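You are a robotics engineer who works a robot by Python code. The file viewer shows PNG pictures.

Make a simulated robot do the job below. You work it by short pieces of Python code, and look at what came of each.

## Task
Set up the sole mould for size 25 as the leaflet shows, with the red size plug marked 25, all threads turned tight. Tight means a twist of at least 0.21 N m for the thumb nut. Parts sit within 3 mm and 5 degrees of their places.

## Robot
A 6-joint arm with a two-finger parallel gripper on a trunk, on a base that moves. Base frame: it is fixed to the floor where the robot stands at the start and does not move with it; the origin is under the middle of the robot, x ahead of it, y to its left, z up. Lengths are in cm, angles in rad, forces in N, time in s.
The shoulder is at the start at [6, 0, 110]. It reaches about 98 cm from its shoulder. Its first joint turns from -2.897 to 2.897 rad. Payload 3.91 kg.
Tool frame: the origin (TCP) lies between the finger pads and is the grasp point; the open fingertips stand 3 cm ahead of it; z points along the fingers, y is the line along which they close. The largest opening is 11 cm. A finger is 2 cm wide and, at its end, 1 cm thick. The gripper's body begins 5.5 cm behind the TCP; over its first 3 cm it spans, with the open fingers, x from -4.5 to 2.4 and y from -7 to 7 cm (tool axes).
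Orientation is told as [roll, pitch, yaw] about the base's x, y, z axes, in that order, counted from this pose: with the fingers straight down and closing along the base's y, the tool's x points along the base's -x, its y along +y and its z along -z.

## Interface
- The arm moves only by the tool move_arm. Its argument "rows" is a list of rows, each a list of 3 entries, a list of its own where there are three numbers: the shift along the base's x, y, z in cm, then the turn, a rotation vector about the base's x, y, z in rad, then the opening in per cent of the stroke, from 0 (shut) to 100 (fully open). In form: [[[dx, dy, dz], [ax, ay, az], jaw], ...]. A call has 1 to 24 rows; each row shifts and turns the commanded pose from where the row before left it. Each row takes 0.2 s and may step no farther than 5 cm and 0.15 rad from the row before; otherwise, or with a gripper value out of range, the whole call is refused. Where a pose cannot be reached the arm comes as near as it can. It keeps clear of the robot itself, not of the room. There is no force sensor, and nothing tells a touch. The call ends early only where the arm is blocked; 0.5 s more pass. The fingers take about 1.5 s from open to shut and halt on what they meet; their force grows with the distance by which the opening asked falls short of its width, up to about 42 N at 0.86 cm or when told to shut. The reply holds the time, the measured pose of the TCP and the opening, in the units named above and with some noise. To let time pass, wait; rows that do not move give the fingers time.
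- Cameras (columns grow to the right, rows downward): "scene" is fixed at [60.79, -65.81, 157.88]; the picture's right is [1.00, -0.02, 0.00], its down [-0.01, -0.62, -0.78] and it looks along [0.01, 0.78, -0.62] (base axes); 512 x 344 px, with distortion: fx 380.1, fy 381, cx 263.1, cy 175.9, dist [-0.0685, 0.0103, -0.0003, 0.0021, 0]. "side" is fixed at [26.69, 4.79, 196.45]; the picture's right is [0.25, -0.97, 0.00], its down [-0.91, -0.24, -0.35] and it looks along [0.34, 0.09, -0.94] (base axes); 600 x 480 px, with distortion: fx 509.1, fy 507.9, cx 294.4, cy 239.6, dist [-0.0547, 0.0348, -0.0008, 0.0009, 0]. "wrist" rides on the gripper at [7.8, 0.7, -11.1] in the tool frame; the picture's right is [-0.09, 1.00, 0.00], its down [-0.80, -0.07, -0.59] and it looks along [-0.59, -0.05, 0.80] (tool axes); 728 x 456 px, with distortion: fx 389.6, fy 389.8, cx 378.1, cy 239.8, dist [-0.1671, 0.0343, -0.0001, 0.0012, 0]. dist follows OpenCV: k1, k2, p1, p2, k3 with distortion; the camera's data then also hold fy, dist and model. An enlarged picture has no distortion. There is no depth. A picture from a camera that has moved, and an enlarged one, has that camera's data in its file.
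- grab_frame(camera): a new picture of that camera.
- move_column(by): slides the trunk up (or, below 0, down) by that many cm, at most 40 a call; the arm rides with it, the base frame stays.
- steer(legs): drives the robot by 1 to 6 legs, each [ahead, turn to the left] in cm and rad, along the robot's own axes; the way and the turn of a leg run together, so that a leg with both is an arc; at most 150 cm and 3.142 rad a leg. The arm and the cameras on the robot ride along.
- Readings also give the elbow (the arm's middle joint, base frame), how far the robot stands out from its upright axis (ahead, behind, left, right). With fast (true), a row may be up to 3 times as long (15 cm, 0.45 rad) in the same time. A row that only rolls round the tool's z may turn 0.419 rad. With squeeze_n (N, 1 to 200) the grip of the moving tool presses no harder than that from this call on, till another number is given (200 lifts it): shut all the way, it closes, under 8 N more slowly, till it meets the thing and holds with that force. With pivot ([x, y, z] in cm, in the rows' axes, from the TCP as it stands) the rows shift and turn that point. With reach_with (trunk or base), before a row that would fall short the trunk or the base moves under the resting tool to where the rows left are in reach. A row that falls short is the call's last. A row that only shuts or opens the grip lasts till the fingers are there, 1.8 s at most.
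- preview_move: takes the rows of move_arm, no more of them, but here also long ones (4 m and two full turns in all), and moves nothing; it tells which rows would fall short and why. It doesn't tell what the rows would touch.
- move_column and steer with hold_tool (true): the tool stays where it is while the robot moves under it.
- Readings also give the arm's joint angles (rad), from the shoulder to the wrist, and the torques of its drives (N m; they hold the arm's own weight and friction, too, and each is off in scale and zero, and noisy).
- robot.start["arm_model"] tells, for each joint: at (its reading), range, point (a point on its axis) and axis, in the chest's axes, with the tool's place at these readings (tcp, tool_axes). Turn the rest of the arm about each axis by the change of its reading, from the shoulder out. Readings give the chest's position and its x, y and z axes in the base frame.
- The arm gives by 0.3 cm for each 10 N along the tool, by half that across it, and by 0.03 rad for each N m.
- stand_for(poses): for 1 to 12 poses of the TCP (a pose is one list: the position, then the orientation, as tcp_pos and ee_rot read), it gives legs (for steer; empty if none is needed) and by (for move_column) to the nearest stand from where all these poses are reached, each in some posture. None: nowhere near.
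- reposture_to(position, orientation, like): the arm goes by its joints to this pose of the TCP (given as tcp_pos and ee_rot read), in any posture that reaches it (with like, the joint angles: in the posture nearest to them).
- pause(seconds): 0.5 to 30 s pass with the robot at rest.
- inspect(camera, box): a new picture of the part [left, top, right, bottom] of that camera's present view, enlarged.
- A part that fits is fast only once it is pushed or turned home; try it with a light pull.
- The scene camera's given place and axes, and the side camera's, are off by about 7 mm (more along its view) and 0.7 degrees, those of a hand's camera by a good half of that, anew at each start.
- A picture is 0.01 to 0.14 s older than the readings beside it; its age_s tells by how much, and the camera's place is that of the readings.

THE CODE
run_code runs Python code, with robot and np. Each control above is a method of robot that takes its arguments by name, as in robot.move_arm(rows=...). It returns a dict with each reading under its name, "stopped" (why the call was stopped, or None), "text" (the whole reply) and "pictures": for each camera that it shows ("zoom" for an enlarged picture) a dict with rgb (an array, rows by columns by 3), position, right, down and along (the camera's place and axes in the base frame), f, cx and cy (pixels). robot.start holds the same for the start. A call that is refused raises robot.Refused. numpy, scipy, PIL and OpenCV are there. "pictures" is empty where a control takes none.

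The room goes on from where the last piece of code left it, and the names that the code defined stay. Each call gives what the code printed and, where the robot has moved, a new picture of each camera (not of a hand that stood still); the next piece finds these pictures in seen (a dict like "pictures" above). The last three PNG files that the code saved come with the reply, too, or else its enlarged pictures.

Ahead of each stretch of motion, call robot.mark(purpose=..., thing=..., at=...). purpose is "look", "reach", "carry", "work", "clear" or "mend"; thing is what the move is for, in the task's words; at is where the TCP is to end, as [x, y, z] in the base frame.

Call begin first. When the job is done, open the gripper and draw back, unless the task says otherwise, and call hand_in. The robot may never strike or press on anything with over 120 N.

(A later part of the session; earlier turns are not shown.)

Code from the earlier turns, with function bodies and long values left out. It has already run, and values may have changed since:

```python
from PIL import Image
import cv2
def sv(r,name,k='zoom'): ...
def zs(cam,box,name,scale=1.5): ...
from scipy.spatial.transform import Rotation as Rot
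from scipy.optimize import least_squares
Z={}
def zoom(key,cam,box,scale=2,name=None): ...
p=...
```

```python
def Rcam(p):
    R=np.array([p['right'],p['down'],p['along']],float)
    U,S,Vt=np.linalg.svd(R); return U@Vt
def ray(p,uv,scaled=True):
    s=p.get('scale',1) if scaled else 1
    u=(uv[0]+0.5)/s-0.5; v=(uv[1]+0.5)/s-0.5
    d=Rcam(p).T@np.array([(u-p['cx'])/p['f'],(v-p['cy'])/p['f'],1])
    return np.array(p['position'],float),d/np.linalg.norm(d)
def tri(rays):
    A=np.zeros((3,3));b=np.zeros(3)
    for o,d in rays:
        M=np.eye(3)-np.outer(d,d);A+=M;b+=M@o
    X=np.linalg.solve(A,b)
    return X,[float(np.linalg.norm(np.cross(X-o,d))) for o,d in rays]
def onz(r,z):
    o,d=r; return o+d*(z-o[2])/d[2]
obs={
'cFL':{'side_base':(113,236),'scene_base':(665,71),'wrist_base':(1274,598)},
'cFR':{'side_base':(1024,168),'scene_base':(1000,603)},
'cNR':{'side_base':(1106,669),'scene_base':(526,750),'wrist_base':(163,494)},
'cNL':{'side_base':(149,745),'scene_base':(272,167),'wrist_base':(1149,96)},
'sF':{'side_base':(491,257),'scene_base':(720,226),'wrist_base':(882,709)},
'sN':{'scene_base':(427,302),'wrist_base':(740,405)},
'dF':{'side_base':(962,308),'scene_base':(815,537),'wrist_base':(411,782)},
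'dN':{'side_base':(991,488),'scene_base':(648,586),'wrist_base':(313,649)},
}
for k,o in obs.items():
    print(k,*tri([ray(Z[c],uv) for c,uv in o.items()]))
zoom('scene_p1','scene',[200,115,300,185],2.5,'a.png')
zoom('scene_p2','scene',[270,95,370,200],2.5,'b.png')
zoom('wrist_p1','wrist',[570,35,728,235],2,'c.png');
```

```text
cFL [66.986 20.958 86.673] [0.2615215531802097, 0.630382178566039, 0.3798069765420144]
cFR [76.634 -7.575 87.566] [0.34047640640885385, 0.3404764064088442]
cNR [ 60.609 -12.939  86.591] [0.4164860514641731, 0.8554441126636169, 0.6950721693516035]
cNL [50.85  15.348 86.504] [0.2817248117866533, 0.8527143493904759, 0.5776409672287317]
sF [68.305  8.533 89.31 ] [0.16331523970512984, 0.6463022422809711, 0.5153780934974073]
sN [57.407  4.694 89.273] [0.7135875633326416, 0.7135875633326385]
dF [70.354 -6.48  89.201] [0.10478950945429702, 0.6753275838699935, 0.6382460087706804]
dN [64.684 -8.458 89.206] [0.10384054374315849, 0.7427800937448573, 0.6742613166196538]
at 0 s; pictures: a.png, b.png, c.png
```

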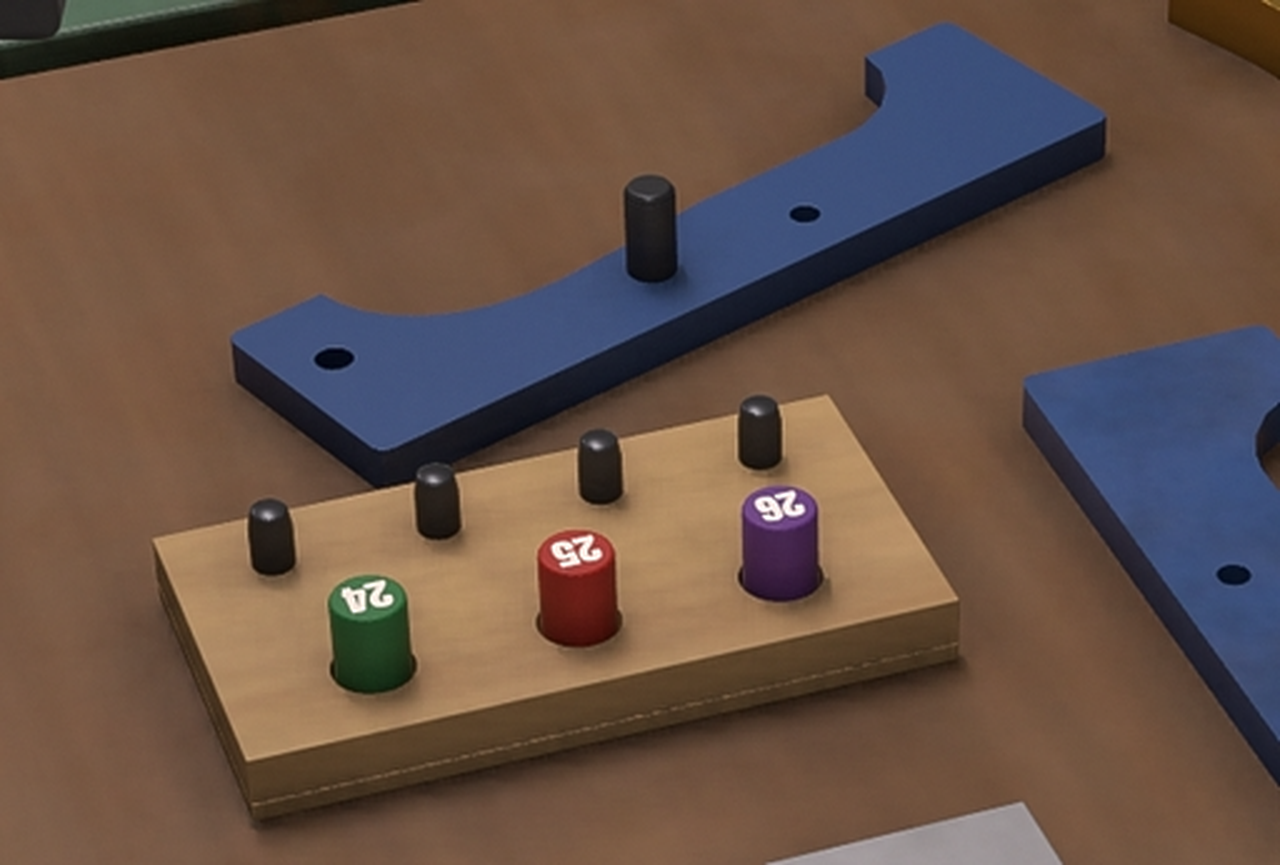

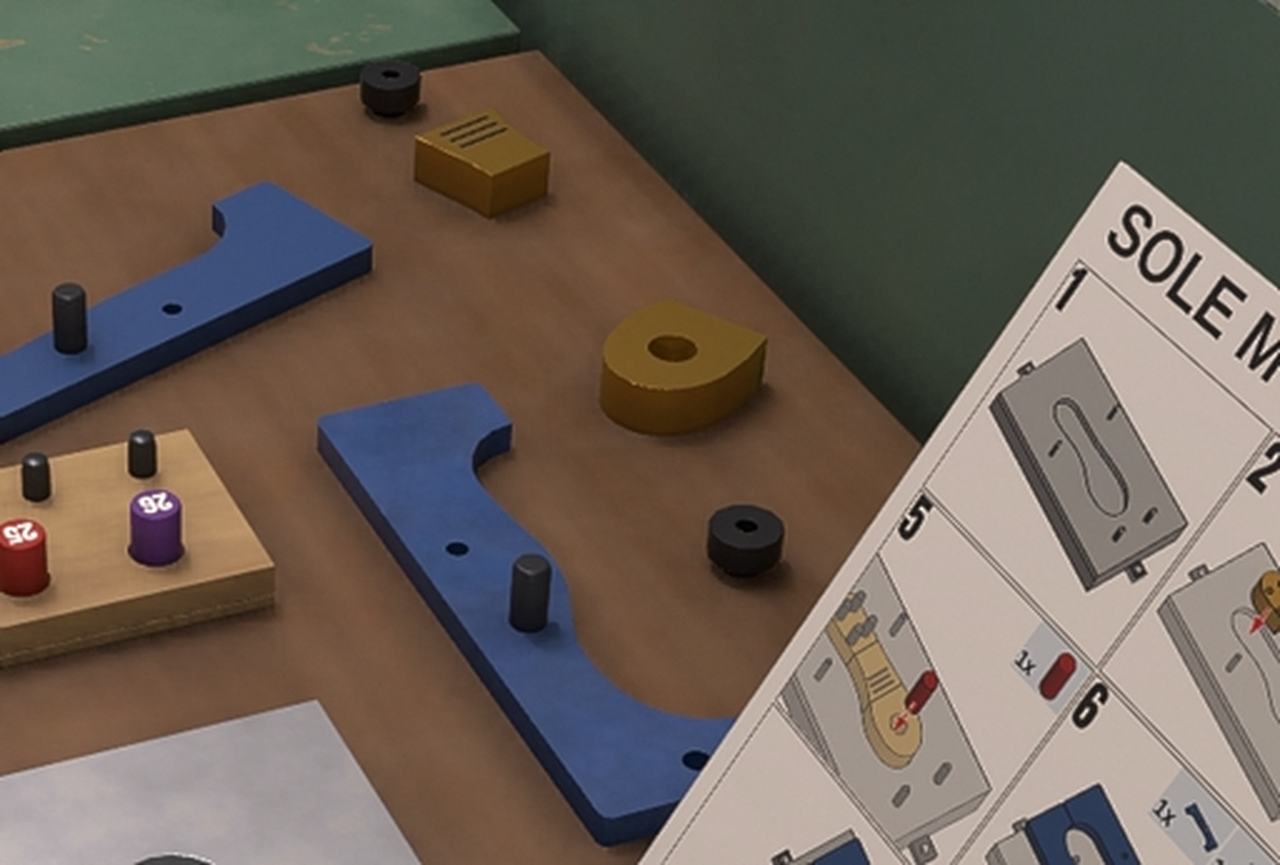

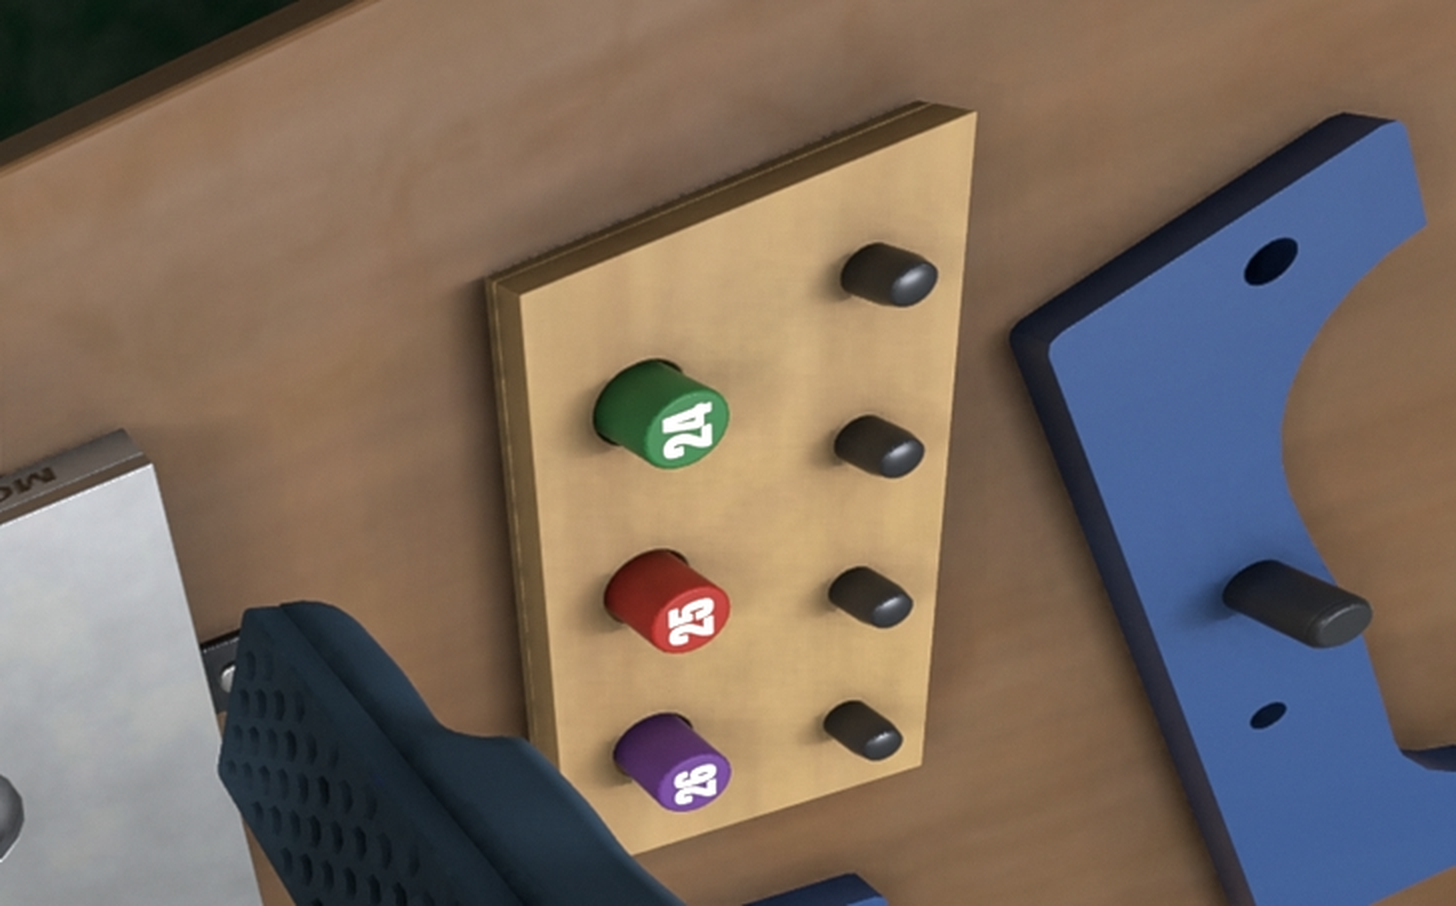

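```python
zoom('side_a','side',[70,120,190,216],2)
zoom('side_b','side',[175,115,305,219],2)
zoom('side_c','side',[100,190,250,310],2)
obs.update({
'rkFL':{'side_c':(705,321),'scene_p1':(828,395),'wrist_p1':(921,765)},
'rkFR':{'side_c':(1046,298),'scene_p1':(958,598)},
'rkNR':{'side_c':(1068,933),'scene_p1':(248,759),'wrist_p1':(520,295)},
'rkNL':{'scene_p1':(153,539),'wrist_p1':(976,112)},
'A_h1':{'side_c':(451,742),'scene_p1':(334,358),'wrist_p1':(1271,261)},
'A_h2':{'side_c':(377,262),'scene_p1':(804,213),'wrist_p1':(1268,715)},
'A_k':{'side_c':(389,387),'scene_p1':(650,187),'wrist_p1':(1340,625)},
'B_h1':{'side_b':(1097,635),'scene_p2':(697,760)},
'B_h2':{'side_b':(541,774),'scene_p2':(457,548)},
'B_k':{'side_b':(732,691),'scene_p2':(531,565)},
'toe_h':{'side_b':(198,317),'scene_p2':(672,348)},
'toe_c1':{'side_b':(219,181),'scene_p2':(767,337)},
'nut1':{'side_b':(645,386),'scene_p2':(746,525)},
'nut2':{'side_a':(154,430),'scene_p2':(390,74)},
'm1':{'side_a':(379,302),'scene_p2':(494,110)},
'm2':{'side_a':(575,266),'scene_p2':(550,152)},
'm3':{'side_a':(611,383),'scene_p2':(492,178)},
'm4':{'side_a':(425,461),'scene_p2':(415,138)},
'm3b':{'side_a':(638,429),'scene_p2':(490,217)},
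'm4b':{'side_a':(456,506),'scene_p2':(416,178)},
'p25':{'side_c':(955,589),'scene_p1':(576,552),'wrist_p1':(690,619)},
'p24':{'side_c':(960,779),'scene_p1':(368,597),'wrist_p1':(686,429)},
'p26':{'side_c':(950,405),'scene_p1':(779,507),'wrist_p1':(694,782)},
})
def proj_raw(R,C,p,X):
    q=(np.atleast_2d(X)-C)@R.T
    s=p.get('scale',1)
    u=p['f']*q[:,0]/q[:,2]+p['cx']; v=p['f']*q[:,1]/q[:,2]+p['cy']
    return np.stack([(u+0.5)*s-0.5,(v+0.5)*s-0.5],1)
CAL={'side':np.zeros(6),'scene':np.zeros(6),'wrist':np.zeros(6)}
def campose(p,cal=None):
    c=(cal or CAL)[p['cam']]
    R0=Rcam(p); C=np.array(p['position'],float)+R0.T@c[:3]
    R=Rot.from_rotvec(c[3:]).as_matrix()@R0
    return R,C
def proj(p,X,cal=None):
    R,C=campose(p,cal); return proj_raw(R,C,p,X)
def ray(p,uv,scaled=True):
    s=p.get('scale',1) if scaled else 1
    R,C=campose(p)
    u=(uv[0]+0.5)/s-0.5; v=(uv[1]+0.5)/s-0.5
    d=R.T@np.array([(u-p['cx'])/p['f'],(v-p['cy'])/p['f'],1])
    return C,d/np.linalg.norm(d)
names=list(obs)
X0=np.array([tri([ray(Z[c],uv) for c,uv in obs[k].items()])[0] for k in names])
levels=[['cFL','cFR','cNR','cNL'],['rkFL','rkFR','rkNR','rkNL'],['A_h1','A_h2','B_h1','B_h2'],['toe_h','toe_c1','m1','m2','m3','m4'],['nut1','nut2'],['sF','sN'],['dF','dN'],['A_k','B_k'],['m3b','m4b'],['p24','p25','p26']]
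def res(x):
    cal={'side':x[0:6],'scene':x[6:12],'wrist':x[12:18]}
    X=dict(zip(names,x[18:].reshape(-1,3)))
    r=[]
    for k in names:
        for c,uv in obs[k].items(): r+=list((proj(Z[c],X[k],cal)[0]-uv)/1.2)
    for c,sg in(('side',1),('scene',1),('wrist',0.55)):
        r+=list(cal[c][:3]/(np.array([.45,.45,.8])*sg))+list(cal[c][3:]/(0.008*sg))
    for L in levels:
        z=np.array([X[k][2] for k in L]); r+=list((z-z.mean())/0.02)
    return np.array(r)
s=least_squares(res,np.r_[np.zeros(18),X0.ravel()])
print(s.cost,len(s.fun)); print(s.x[:18].reshape(3,6))
CAL={'side':s.x[0:6],'scene':s.x[6:12],'wrist':s.x[12:18]}
P=dict(zip(names,s.x[18:].reshape(-1,3)))
for k in names: print(k,P[k],[np.round(proj(Z[c],P[k])[0]-uv,1).tolist() for c,uv in obs[k].items()])
print(np.linalg.norm(P['cFL']-P['cFR']),np.linalg.norm(P['cNL']-P['cNR']),np.linalg.norm(P['cFL']-P['cNL']),np.linalg.norm(P['cFR']-P['cNR']))
```

```text
139.2454054698918 201
[[-0.087  0.065  1.142  0.008 -0.005  0.002]
 [-0.201 -0.226 -1.382  0.01   0.012 -0.009]
 [ 0.034  0.022  0.155 -0.004  0.01   0.008]]
cFL [65.912 20.044 86.72 ] [[0.5, -1.9], [1.4, 1.2], [0.4, -3.4]]
cFR [75.705 -8.117 86.713] [[-1.2, -0.1], [0.2, 1.6]]
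cNR [ 59.779 -13.483  86.662] [[-7.8, -1.0], [-0.4, -2.1], [-9.1, 3.8]]
cNL [49.957 14.488 86.716] [[-0.1, -1.1], [1.4, 1.8], [0.2, -1.6]]
sF [67.265  7.831 89.408] [[3.2, -0.3], [-0.4, -1.1], [2.2, -0.9]]
sN [56.404  3.966 89.419] [[0.1, 1.0], [0.5, -0.1]]
dF [69.484 -7.002 89.097] [[5.0, 0.2], [-0.2, -1.8], [3.6, -1.6]]
dN [63.863 -8.981 89.105] [[4.6, 0.6], [0.1, -1.0], [3.8, -1.6]]
rkFL [61.429 38.791 85.796] [[0.5, -0.1], [-0.2, -1.2], [-0.3, -0.3]]
rkFR [64.633 29.418 85.808] [[-0.5, -0.2], [-0.1, 0.7]]
rkNR [46.785 23.343 85.811] [[-1.5, -1.0], [-1.4, 1.7], [-0.3, 0.9]]
rkNL [43.553 32.748 85.796] [[-0.4, -1.3], [-0.6, 0.1]]
A_h1 [47.675 41.862 85.194] [[-1.4, 0.9], [-0.3, 0.1], [-0.8, 0.9]]
A_h2 [60.903 48.895 85.184] [[0.8, 1.1], [0.4, 0.1], [1.1, 1.0]]
A_k [56.555 46.175 87.859] [[0.5, 1.3], [0.4, 0.8], [1.1, 1.3]]
B_h1 [79.448 18.127 85.19 ] [[0.1, -0.4], [-0.5, 0.2]]
B_h2 [71.894 31.076 85.192] [[-0.2, 0.1], [0.3, 0.4]]
B_k [74.228 26.407 87.867] [[-0.4, 1.2], [1.8, -0.1]]
toe_h [82.016 43.648 86.022] [[-0.7, 0.4], [0.9, 1.4]]
toe_c1 [86.141 44.414 86.018] [[-0.4, 0.3], [0.6, 0.7]]
nut1 [83.265 31.59  85.661] [[-0.1, -0.2], [-0.2, 0.5]]
nut2 [71.772 68.917 85.658] [[0.1, 0.3], [0.5, -0.8]]
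m1 [76.396 64.695 86.006] [[0.6, 0.2], [-0.1, -2.3]]
m2 [78.595 60.372 86.015] [[-0.1, -0.1], [-0.1, 0.3]]
m3 [75.723 58.311 86.007] [[0.5, 0.3], [0.1, -1.8]]
m4 [72.507 61.954 86.016] [[-0.2, 0.7], [1.3, -0.2]]
m3b [75.663 58.267 83.84 ] [[0.1, -0.9], [-1.4, 0.7]]
m4b [72.478 61.887 83.841] [[0.0, -1.1], [-1.8, 1.2]]
p25 [54.897 28.824 87.988] [[-0.3, 0.0], [-0.2, -0.3], [-0.4, 0.2]]
p24 [49.715 27.07  87.991] [[-1.1, 0.3], [-0.5, 0.2], [-0.6, 0.8]]
p26 [60.073 30.592 87.989] [[0.0, 0.0], [0.2, -0.3], [-0.2, -0.3]]
29.815623281316498 29.64563086189645 16.89437793447636 16.805629457184367
at 0 s; pictures: 019_zoom.png, 020_zoom.png, 021_zoom.png
```

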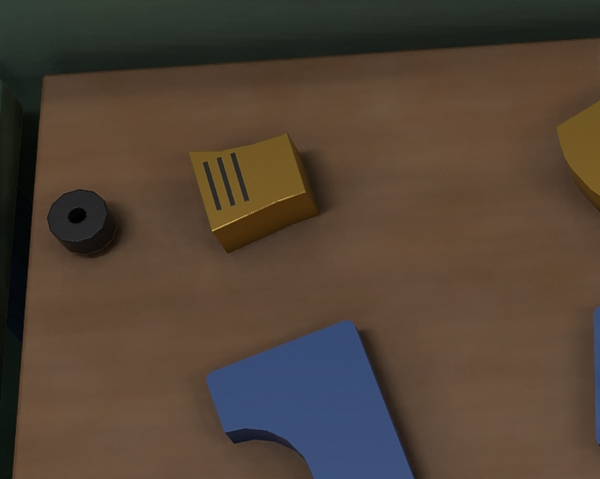

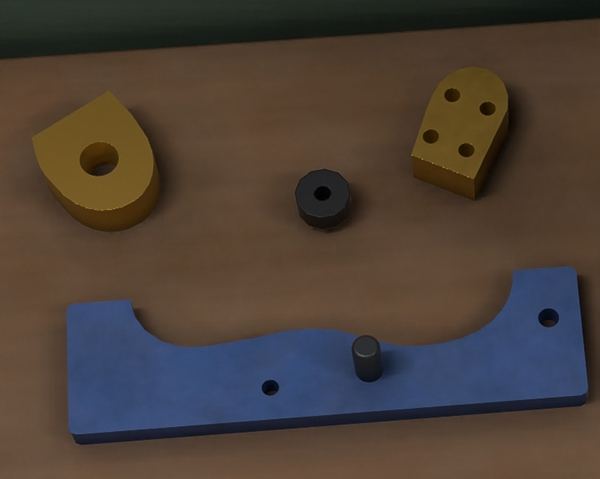

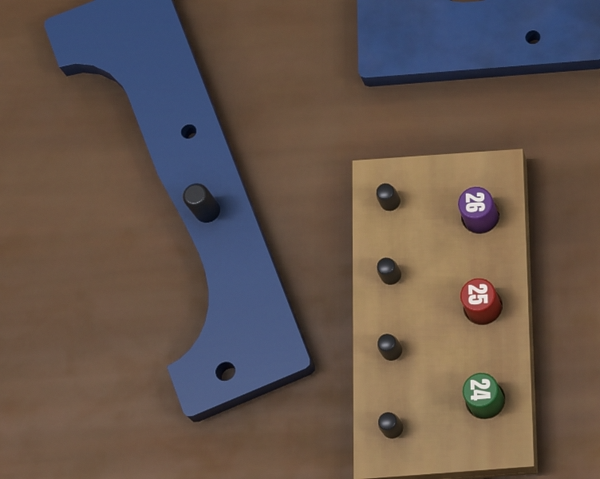

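```python
del obs['cNR']['wrist_base']
s=least_squares(res,s.x)
print(s.cost,len(s.fun)); print(s.x[:18].reshape(3,6))
CAL={'side':s.x[0:6],'scene':s.x[6:12],'wrist':s.x[12:18]}
P=dict(zip(names,s.x[18:].reshape(-1,3)))
for k in names: print(k,P[k],[np.round(proj(Z[c],P[k])[0]-uv,1).tolist() for c,uv in obs[k].items()])
print(np.linalg.norm(P['cFL']-P['cFR']),np.linalg.norm(P['cNL']-P['cNR']),np.linalg.norm(P['cFL']-P['cNL']),np.linalg.norm(P['cFR']-P['cNR']))
cov=np.linalg.inv(s.jac.T@s.jac); print(np.sqrt(np.diag(cov))[18:30])
from PIL import ImageDraw
def ortho(p,c,ang,w,h,ppc=60,grid=1,name=None,ret=False):
    # image right = u axis at angle ang ; image up = +90deg
    c=np.array(c,float)
    eu=np.array([np.cos(ang),np.sin(ang),0]);ev=np.array([-np.sin(ang),np.cos(ang),0])
    W,H=int(w*ppc),int(h*ppc)
    uu,vv=np.meshgrid((np.arange(W)-W/2)/ppc,-(np.arange(H)-H/2)/ppc)
    X=c+uu.reshape(-1,1)*eu+vv.reshape(-1,1)*ev
    q=dict(p);q['scale']=1
    m=proj(q,X).reshape(H,W,2).astype(np.float32)
    im=cv2.remap(p['rgb'],m[...,0],m[...,1],cv2.INTER_CUBIC)
    if ret: return im
    I=Image.fromarray(im); d=ImageDraw.Draw(I)
    if grid:
        for a in np.arange(-int(w/2),int(w/2)+1,grid):
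            for b in np.arange(-int(h/2),int(h/2)+1,grid):
                x=W/2+a*ppc;y=H/2-b*ppc
                d.line([x-3,y,x+3,y],fill=(255,0,0));d.line([x,y-3,x,y+3],fill=(255,0,0))
            d.text((W/2+a*ppc-4,2),str(a),fill=(255,255,0))
        for b in np.arange(-int(h/2),int(h/2)+1,grid): d.text((2,H/2-b*ppc-5),str(b),fill=(255,255,0))
    if name: I.save(name)
    return I
MC=(P['cFL']+P['cFR']+P['cNL']+P['cNR'])/4
d=(P['cFR']-P['cFL'])+(P['cNR']-P['cNL']); MA=np.arctan2(d[1],d[0]); print(MC,MA)
ortho(Z['wrist_base'],MC,MA,32,19,45,name='a.png')
ortho(Z['scene_base'],MC,MA,32,19,45,name='b.png')
ortho(Z['side_b'],[84,35,P['toe_h'][2]],MA,32,12,45,name='c.png');
```

```text
25.477646457665184 199
[[-0.099  0.137  0.87   0.004 -0.003  0.   ]
 [-0.296 -0.298 -1.381  0.006  0.01  -0.007]
 [ 0.029  0.049  0.352  0.001  0.     0.002]]
cFL [66.016 20.261 87.271] [[-0.2, -1.1], [0.2, -0.0], [-0.6, -1.4]]
cFR [75.795 -7.923 87.263] [[0.2, -0.1], [-0.1, -0.2]]
cNR [ 59.905 -13.462  87.258] [[0.8, -0.7], [-0.8, -0.8]]
cNL [50.102 14.701 87.267] [[0.0, -1.2], [0.5, -0.3], [-0.4, -1.3]]
sF [67.417  8.124 89.719] [[0.5, 0.4], [-0.2, 0.1], [0.6, 0.5]]
sN [56.536  4.314 89.724] [[-0.2, 0.6], [0.3, 0.1]]
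dF [69.647 -6.664 89.288] [[0.3, 0.9], [0.4, -0.2], [0.4, 0.4]]
dN [64.018 -8.631 89.291] [[-0.4, 0.9], [0.7, 0.1], [-0.0, 0.3]]
rkFL [61.606 39.007 86.331] [[-0.1, -0.2], [-0.2, -1.1], [-0.9, -0.5]]
rkFR [64.798 29.617 86.338] [[-0.4, -0.2], [-0.1, 0.6]]
rkNR [46.976 23.522 86.334] [[-0.2, -1.6], [-1.5, 0.7], [0.1, 0.2]]
rkNL [43.785 32.87  86.332] [[0.4, -0.9], [-0.5, -0.6]]
A_h1 [47.888 42.02  85.756] [[-0.1, 0.2], [0.0, -0.0], [-0.0, 0.2]]
A_h2 [61.093 49.113 85.758] [[-0.3, 0.7], [0.5, -0.1], [-0.2, 0.1]]
A_k [56.74  46.358 88.421] [[0.4, 1.0], [0.5, 0.8], [1.0, 0.9]]
B_h1 [79.581 18.319 85.752] [[0.3, -0.3], [-0.5, -0.4]]
B_h2 [72.051 31.267 85.757] [[-0.1, 0.1], [0.2, 0.2]]
B_k [74.37  26.591 88.426] [[-0.2, 1.3], [1.7, -0.5]]
toe_h [82.157 43.8   86.681] [[-0.5, 0.3], [0.7, 0.9]]
toe_c1 [86.283 44.568 86.678] [[-0.3, 0.3], [0.5, 0.4]]
nut1 [83.397 31.757 86.289] [[0.1, -0.2], [-0.3, -0.2]]
nut2 [71.971 69.088 86.292] [[-0.1, 0.3], [0.6, 0.1]]
m1 [76.576 64.849 86.668] [[0.5, 0.2], [-0.1, -1.9]]
m2 [78.768 60.525 86.677] [[-0.1, -0.1], [-0.1, 0.6]]
m3 [75.892 58.462 86.669] [[0.4, 0.2], [0.0, -1.7]]
m4 [72.683 62.102 86.677] [[-0.2, 0.6], [1.2, 0.0]]
m3b [75.835 58.418 84.513] [[0.1, -1.0], [-1.6, 0.7]]
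m4b [72.657 62.036 84.515] [[0.0, -1.2], [-2.0, 1.3]]
p25 [55.067 29.022 88.476] [[-0.0, 0.1], [-0.3, 0.0], [0.1, 0.4]]
p24 [49.897 27.252 88.477] [[-0.0, 0.0], [-0.4, 0.5], [0.3, 0.5]]
p26 [60.238 30.804 88.479] [[-0.3, 0.2], [0.1, 0.1], [-0.2, 0.1]]
29.83204533480973 29.820497096985225 16.85671242060374 16.828378963573115
[0.352 0.31  0.442 0.379 0.272 0.442 0.302 0.259 0.442 0.291 0.275 0.442]
[62.954  3.394 87.265] -1.2363128717492875
at 0 s; pictures: a.png, b.png, c.png
```

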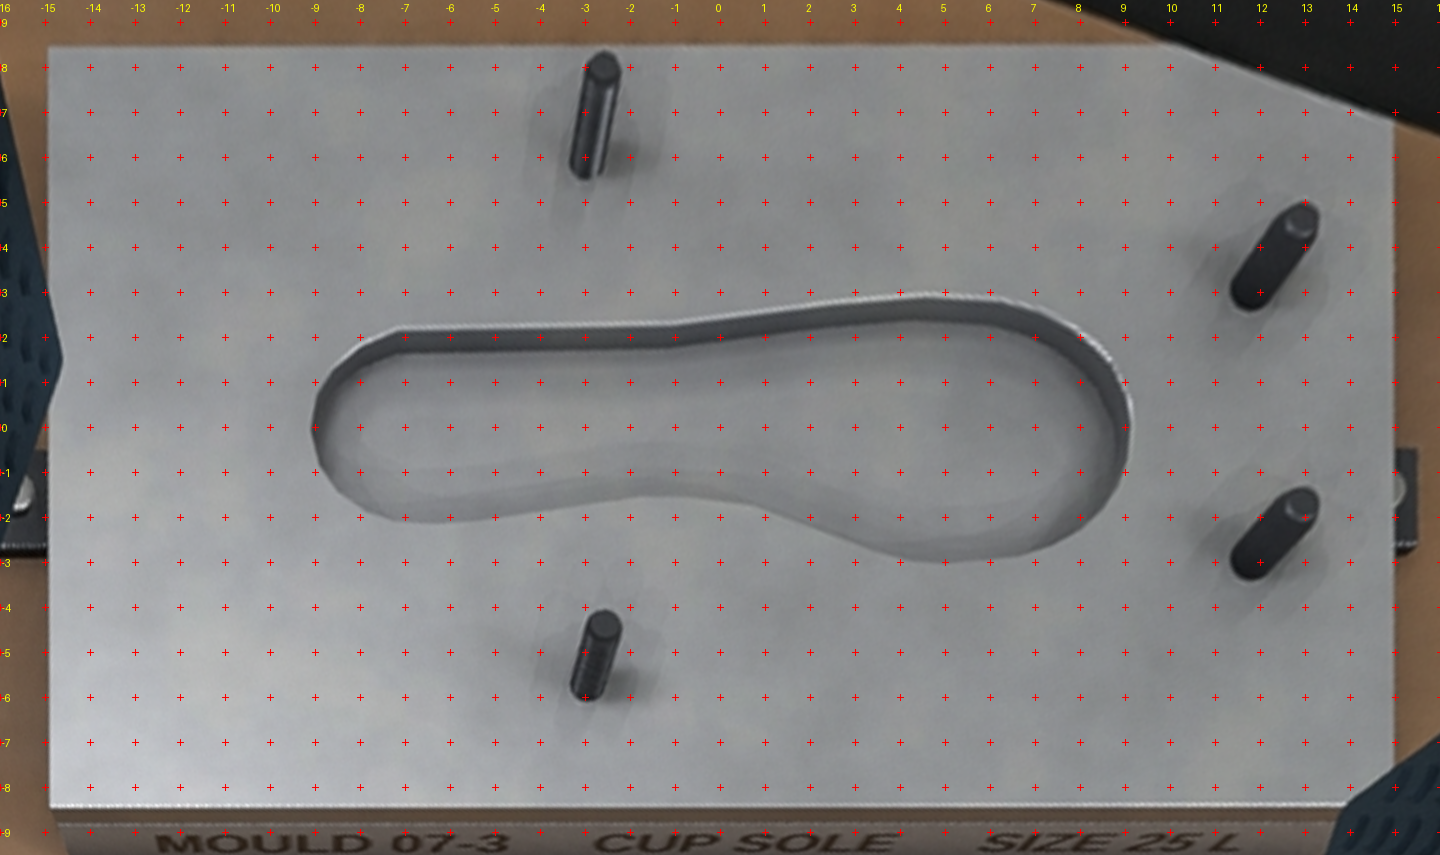

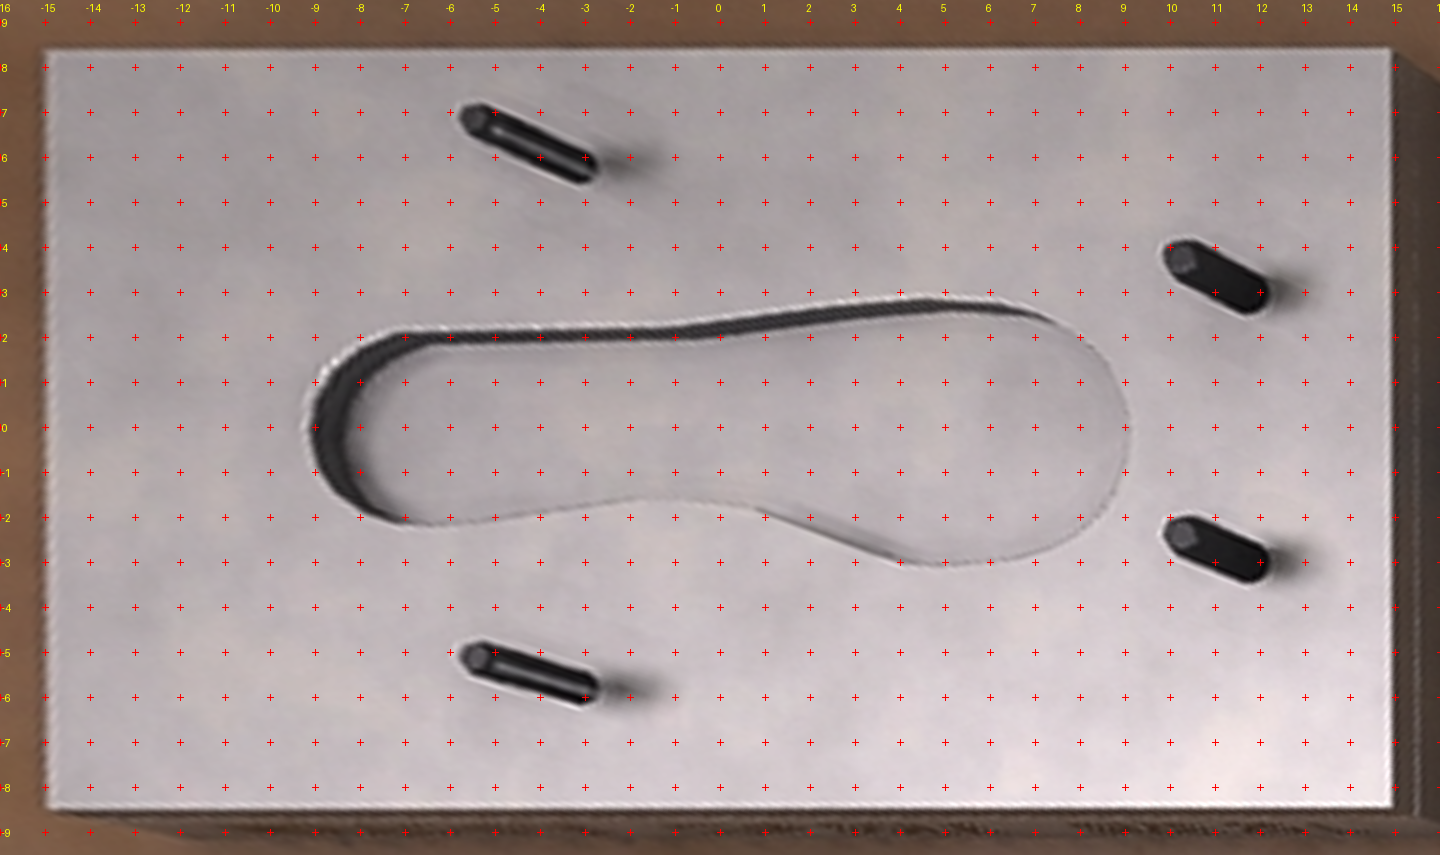

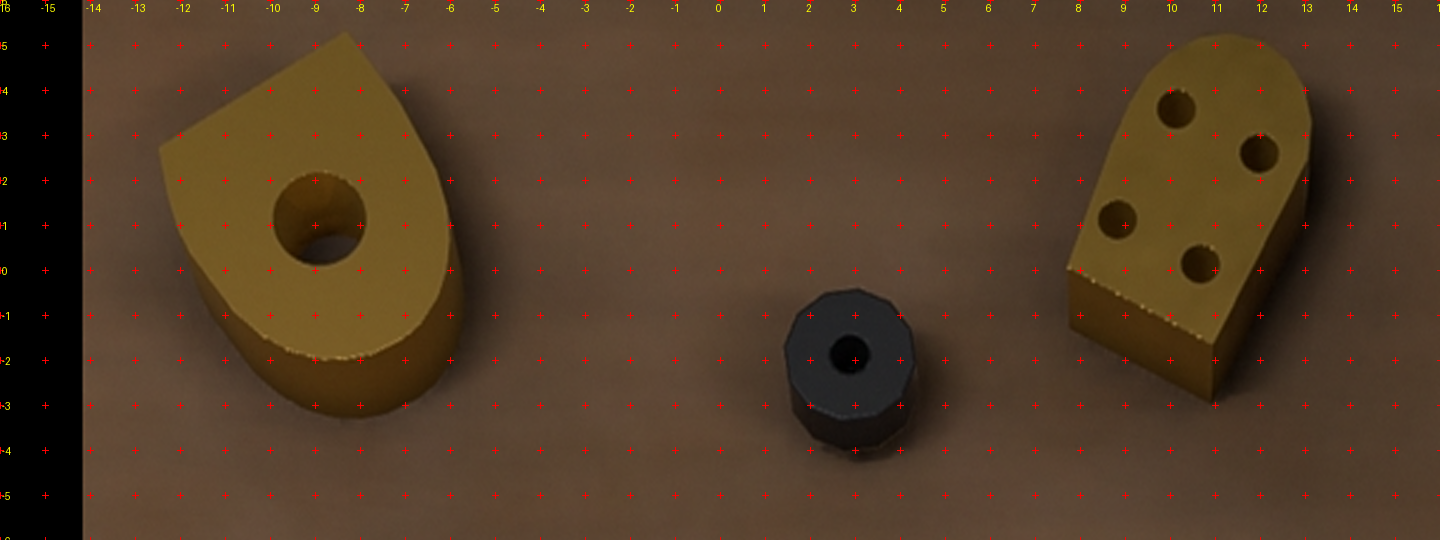

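```python
eu=np.array([np.cos(MA),np.sin(MA),0]);ev=np.array([-np.sin(MA),np.cos(MA),0])
def uv(X): d=np.array(X)-MC; return np.array([d@eu,d@ev,X[2]])
def W(u,v,z): X=MC+u*eu+v*ev; X[2]=z; return X
for k in names: print(k,uv(P[k]))
print('heel',uv(np.array([84,35,86.68])+10.4*eu+2*ev),np.array([84,35,86.68])+10.4*eu+2*ev)
zoom('side_all','side',[0,0,600,480],2,'a.png')
zoom('scene_rob','scene',[0,100,260,344],2,'b.png')
print('robot',uv(np.array([0,0,0.])))
```

```text
cFL [-14.927   8.428  87.271]
cFR [14.905  8.414 87.263]
cNR [14.921 -8.414 87.258]
cNL [-14.899  -8.428  87.267]
sF [-3.003  5.768 89.719]
sN [-2.976 -5.761 89.724]
dF [11.698  3.02  89.288]
dN [11.708 -2.943 89.291]
rkFL [-34.082  10.418  86.331]
rkFR [-24.164  10.35   86.338]
rkNR [-24.258  -8.485  86.334]
rkNL [-34.135  -8.431  86.332]
A_h1 [-41.431  -1.552  85.756]
A_h2 [-43.797  13.25   85.758]
A_k [-42.622   8.234  88.421]
B_h1 [-8.64  20.605 85.752]
B_h2 [-23.342  17.742  85.757]
B_k [-18.164  18.398  88.426]
toe_h [-31.863  31.403  86.681]
toe_c1 [-31.234  35.552  86.678]
nut1 [-20.08   28.62   86.289]
nut2 [-59.093  30.082  86.292]
m1 [-53.577  33.041  86.668]
m2 [-48.774  33.692  86.677]
m3 [-47.769  30.298  86.669]
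m4 [-52.261  28.462  86.677]
m3b [-47.746  30.23   84.513]
m4b [-52.207  28.416  84.515]
p25 [-26.796   0.963  88.476]
p24 [-26.822  -4.501  88.477]
p26 [-26.783   6.432  88.479]
heel [-12.545  32.255  86.68 ] [89.303 25.833 86.68 ]
robot [-17.461 -60.58    0.   ]
at 0 s; pictures: a.png, b.png
```

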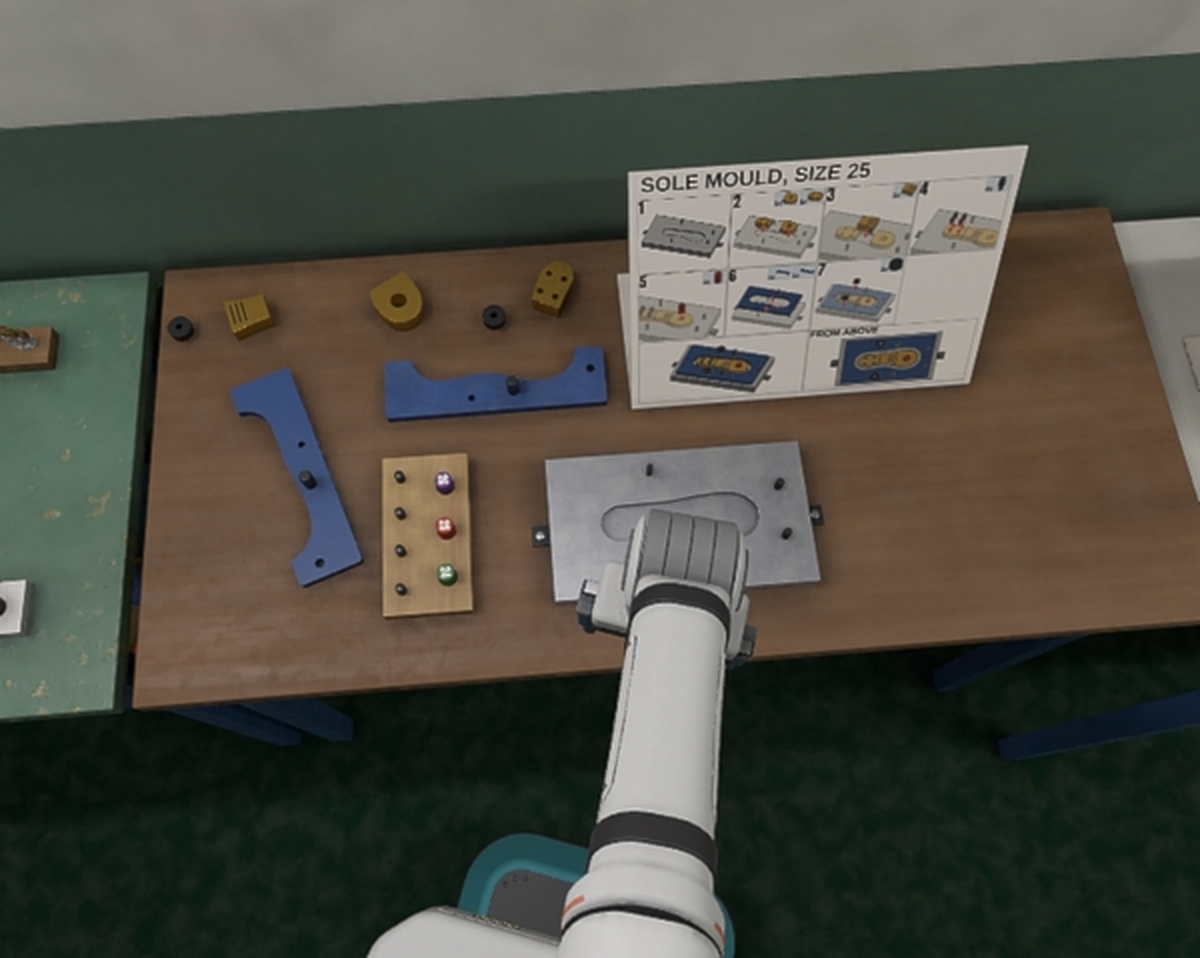

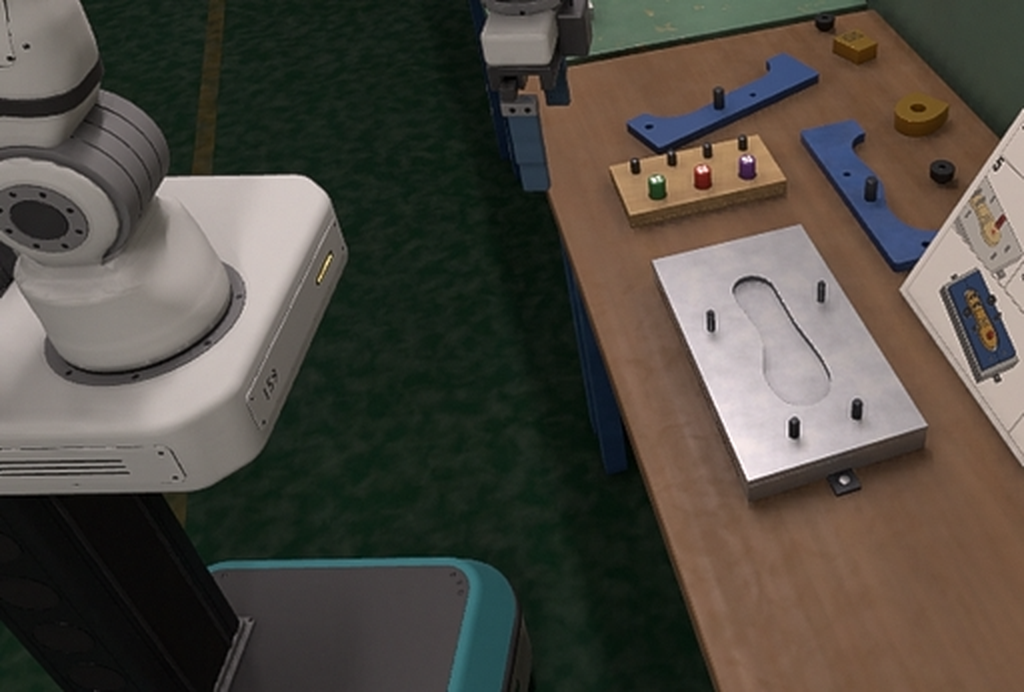

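```python
zt=84.5
for px in [(134,709),(600,668),(1200,620),(166,270),(1110,208),(632,408),(971,383),(618,275)]:
    print(px,uv(onz(ray(Z['side_all'],px),zt)))
# leaflet top corners
X,e=tri([ray(Z['side_all'],(628,172)),ray(Z['scene_p2'],(1121,162))]);print('leaf top-left',uv(X),e)
# chest front
for z in (94,90,86):
    print(z,[onz(ray(Z['scene_rob'],px),z) for px in [(335,215),(250,370),(305,178)]])
for z in (86,84,82):
    print(z,[onz(ray(Z['scene_rob'],px),z) for px in [(347,255),(262,450),(215,485)]])
for z in (20,25,30):
    print(z,[onz(ray(Z['scene_rob'],px),z) for px in [(520,610),(470,558)]],[onz(ray(Z['side_all'],px),z) for px in [(530,835),(465,885),(730,915)]])
for px in [(295,745),(350,738),(938,690),(1003,758)]: print('leg',uv(onz(ray(Z['side_all'],px),0)))
th=MA+np.pi/2
poses=[[89.3,25.8,88.5,0,0,-0.15],[82.2,43.8,88.5,0,0,0.8],[76,61.5,88.5,0,0,0.6],[72,69,88.5,0,0,0.6],[72,69,95,0,0,0.6],[89.3,25.8,95,0,0,-0.15],[65,-2,91,0,0,th],[56.5,4.3,92,0,0,th]]
print(robot.stand_for(poses=poses)['text'])
```

```text
(134, 709) [-61.867 -16.181  84.5  ]
(600, 668) [-10.524 -15.807  84.5  ]
(1200, 620) [ 57.845 -15.849  84.5  ]
(166, 270) [-62.042  39.532  84.5  ]
(1110, 208) [62.005 39.294 84.5  ]
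(632, 408) [-3.976 15.432 84.5  ]
(971, 383) [38.169 15.485 84.5  ]
(618, 275) [-4.005 34.225 84.5  ]
leaf top-left [ -4.093  30.233 110.67 ] [0.04627445944126494, 0.04627445944126898]
94 [array([18.477, 14.849, 94.   ]), array([17.596, -6.153, 94.   ]), array([13.37 , 21.227, 94.   ])]
90 [array([15.891, 19.869, 90.   ]), array([14.956, -2.425, 90.   ]), array([10.469, 26.64 , 90.   ])]
86 [array([13.306, 24.889, 86.   ]), array([12.316,  1.302, 86.   ]), array([ 7.569, 32.053, 86.   ])]
86 [array([16.72 , 17.902, 86.   ]), array([16.901, -8.302, 86.   ]), array([ 14.186, -11.964,  86.   ])]
84 [array([15.521, 20.22 , 84.   ]), array([15.707, -6.702, 84.   ]), array([ 12.917, -10.464,  84.   ])]
82 [array([14.322, 22.539, 82.   ]), array([14.513, -5.101, 82.   ]), array([11.649, -8.964, 82.   ])]
20 [array([25.86 , 14.473, 20.   ]), array([16.811, 23.207, 20.   ])] [array([25.131, 14.425, 20.   ]), array([15.038, 22.637, 20.   ]), array([ 21.525, -20.33 ,  20.   ])]
25 [array([27.106, 11.553, 25.   ]), array([18.382, 19.972, 25.   ])] [array([25.179, 14.155, 25.   ]), array([15.374, 22.133, 25.   ]), array([ 21.676, -19.611,  25.   ])]
30 [array([28.351,  8.632, 30.   ]), array([19.953, 16.737, 30.   ])] [array([25.228, 13.885, 30.   ]), array([15.71 , 21.629, 30.   ]), array([ 21.827, -18.892,  30.   ])]
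leg [-67.685 -12.183   0.   ]
leg [-57.228 -11.721   0.   ]
leg [ 56.928 -11.779   0.   ]
leg [ 66.728 -25.401   0.   ]
legs: [[0.0, 0.644], [37.5, 0.0], [0.0, -0.644]]
by: -20.0
at 0 s; pictures: scene, wrist, side
```

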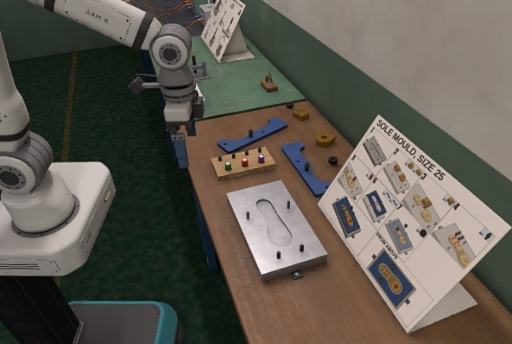

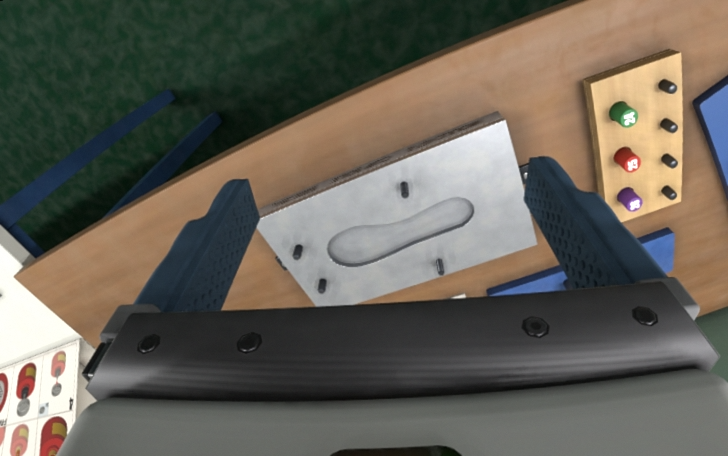

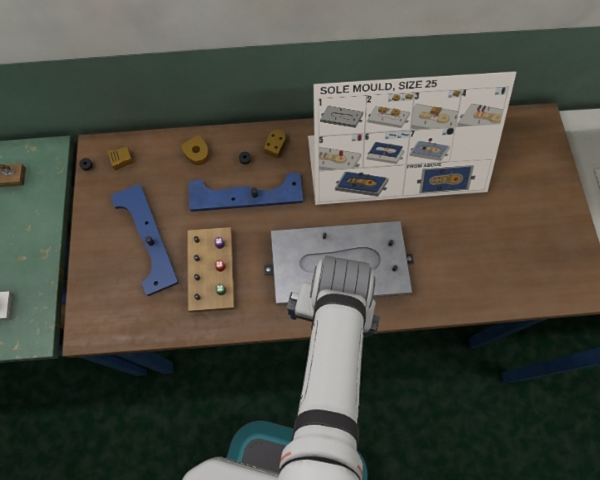

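```python
def simlegs(legs,x=0.13,y=0.21,h=0.002):
    for a,t in legs:
        c=a if abs(t)<1e-6 else a*np.sin(t/2)/(t/2)
        x+=c*np.cos(h+t/2);y+=c*np.sin(h+t/2);h+=t
    return x,y,h
tg=W(-28.5,-43.3,0); hd=MA+np.pi/2+0.05
def f(q): 
    x,y,h=simlegs([[0,q[0]],[q[1],hd-0.002-q[0]]]); return [x-tg[0],y-tg[1]]
q=least_squares(f,[1.3,20]).x
legs=[[0,round(q[0],3)],[round(q[1],1),round(hd-0.002-q[0],3)]]
print(legs,tg,hd)
d=tg[:2]-[0.13,0.21]; a=np.arctan2(d[1],d[0])
legs=[[0,round(a-0.002,3)],[round(np.linalg.norm(d),1),0],[0,round(hd-a,3)]]
print(legs)
sh=tg+6*np.array([np.cos(hd),np.sin(hd),0])
for k,X in [('heel',[89.3,25.8]),('toe',P['toe_h']),('nut2',P['nut2']),('mid',[76,61.5]),('pin1',W(-32.3,-5.6,0))]: print(k,np.linalg.norm(np.array(X[:2])-sh[:2]))
robot.mark(purpose='reach',thing='heel insert (stand at the bench within reach of all parts)',at=[89.3,25.8,88.0])
r=robot.steer(legs=legs); print(r['text'])
```

```text
[[0, np.float64(1.417)], [np.float64(21.2), np.float64(-1.034)]] [12.698 16.1    0.   ] 0.38448345504560905
[[0, np.float64(0.9)], [np.float64(20.3), 0], [0, np.float64(-0.517)]]
heel 71.4294072392067
toe 68.77897984177972
nut2 73.88557163120477
mid 72.08167795808085
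pin1 31.90009924872607
time: 6.4
tcp_pos: [52.97, 35.18, 113.21]
ee_rot: [-0.003, -0.002, 0.372]
opening: 11.0
joint angles: [-0.073, 0.017, 0.0, 2.103, -0.002, 1.019, 0.073]
joint torques: [-0.25, -8.8, 0.12, -7.59, -0.02, -0.04, -0.14]
elbow: [22.69, 20.89, 149.67]
trunk travel left (down, up): [-52.5, 8.5]
robot x, y, heading: [12.77, 16.82, 0.373]
stands out: [48.6, 26.0, 27.5, 26.3]
chest position: [13.08, 16.7, 109.95]
chest axes: [[0.9317, 0.3633, -0.0004], [-0.3633, 0.9317, -0.0001], [0.0004, 0.0002, 1.0]]
at 6 s; pictures: scene, wrist, side
```

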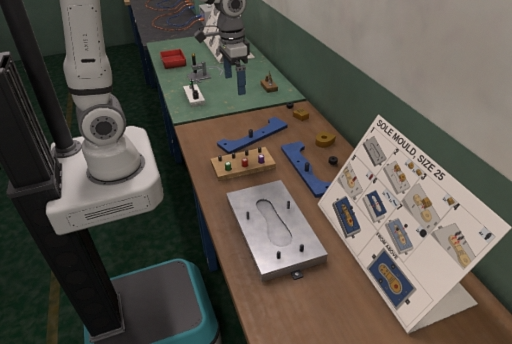

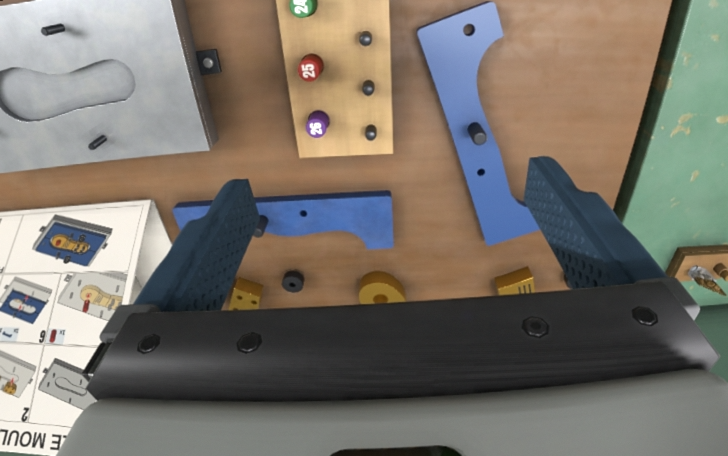

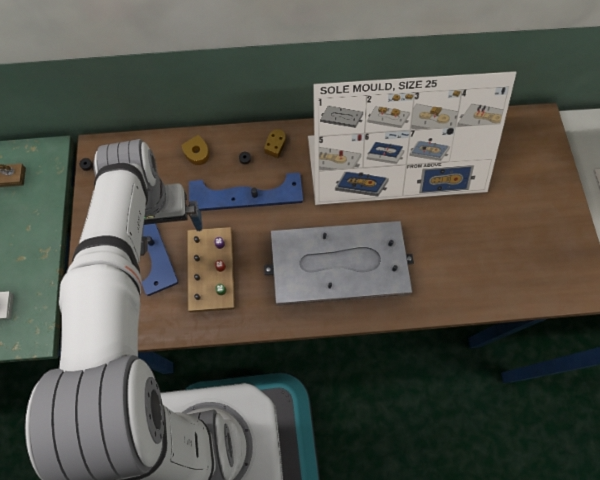

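```python
np.set_printoptions(precision=5)
for i in range(6):
    r=robot.grab_frame(camera='wrist'); p=r['pictures']['wrist']
    print(p['position'],p['right'],p['down'],p['along'],p['age_s'])
print(r['text'])
np.set_printoptions(precision=3)
zoom('w1_a','wrist',[0,0,240,180],2,'a.png')
zoom('w1_b','wrist',[260,0,540,190],2,'b.png')
zoom('w1_c','wrist',[220,170,550,320],2,'c.png')
for k in ('w1_a','w1_b','w1_c'): print(Z[k]['position'],Z[k]['along'])
```

```text
[ 45.43  33.04 124.46] [-0.2785  0.9605 -0.0008] [0.7704 0.2239 0.5969] [ 0.5735  0.1656 -0.8023] 0.028
[ 45.43  33.04 124.46] [-0.2785  0.9605 -0.0008] [0.7704 0.2239 0.5969] [ 0.5735  0.1656 -0.8023] 0.028
[ 45.43  33.04 124.46] [-0.2785  0.9605 -0.0008] [0.7704 0.2239 0.5969] [ 0.5735  0.1656 -0.8023] 0.028
[ 45.43  33.04 124.46] [-0.2785  0.9605 -0.0008] [0.7704 0.2239 0.5969] [ 0.5735  0.1656 -0.8023] 0.028
[ 45.43  33.04 124.46] [-0.2785  0.9605 -0.0008] [0.7704 0.2239 0.5969] [ 0.5735  0.1656 -0.8023] 0.028
[ 45.43  33.04 124.46] [-0.2785  0.9605 -0.0008] [0.7704 0.2239 0.5969] [ 0.5735  0.1656 -0.8023] 0.028
taken
[ 45.43  33.04 124.46] [ 0.574  0.166 -0.802]
[ 45.43  33.04 124.46] [ 0.574  0.166 -0.802]
[ 45.43  33.04 124.46] [ 0.574  0.166 -0.802]
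at 6 s; pictures: a.png, b.png, c.png
```

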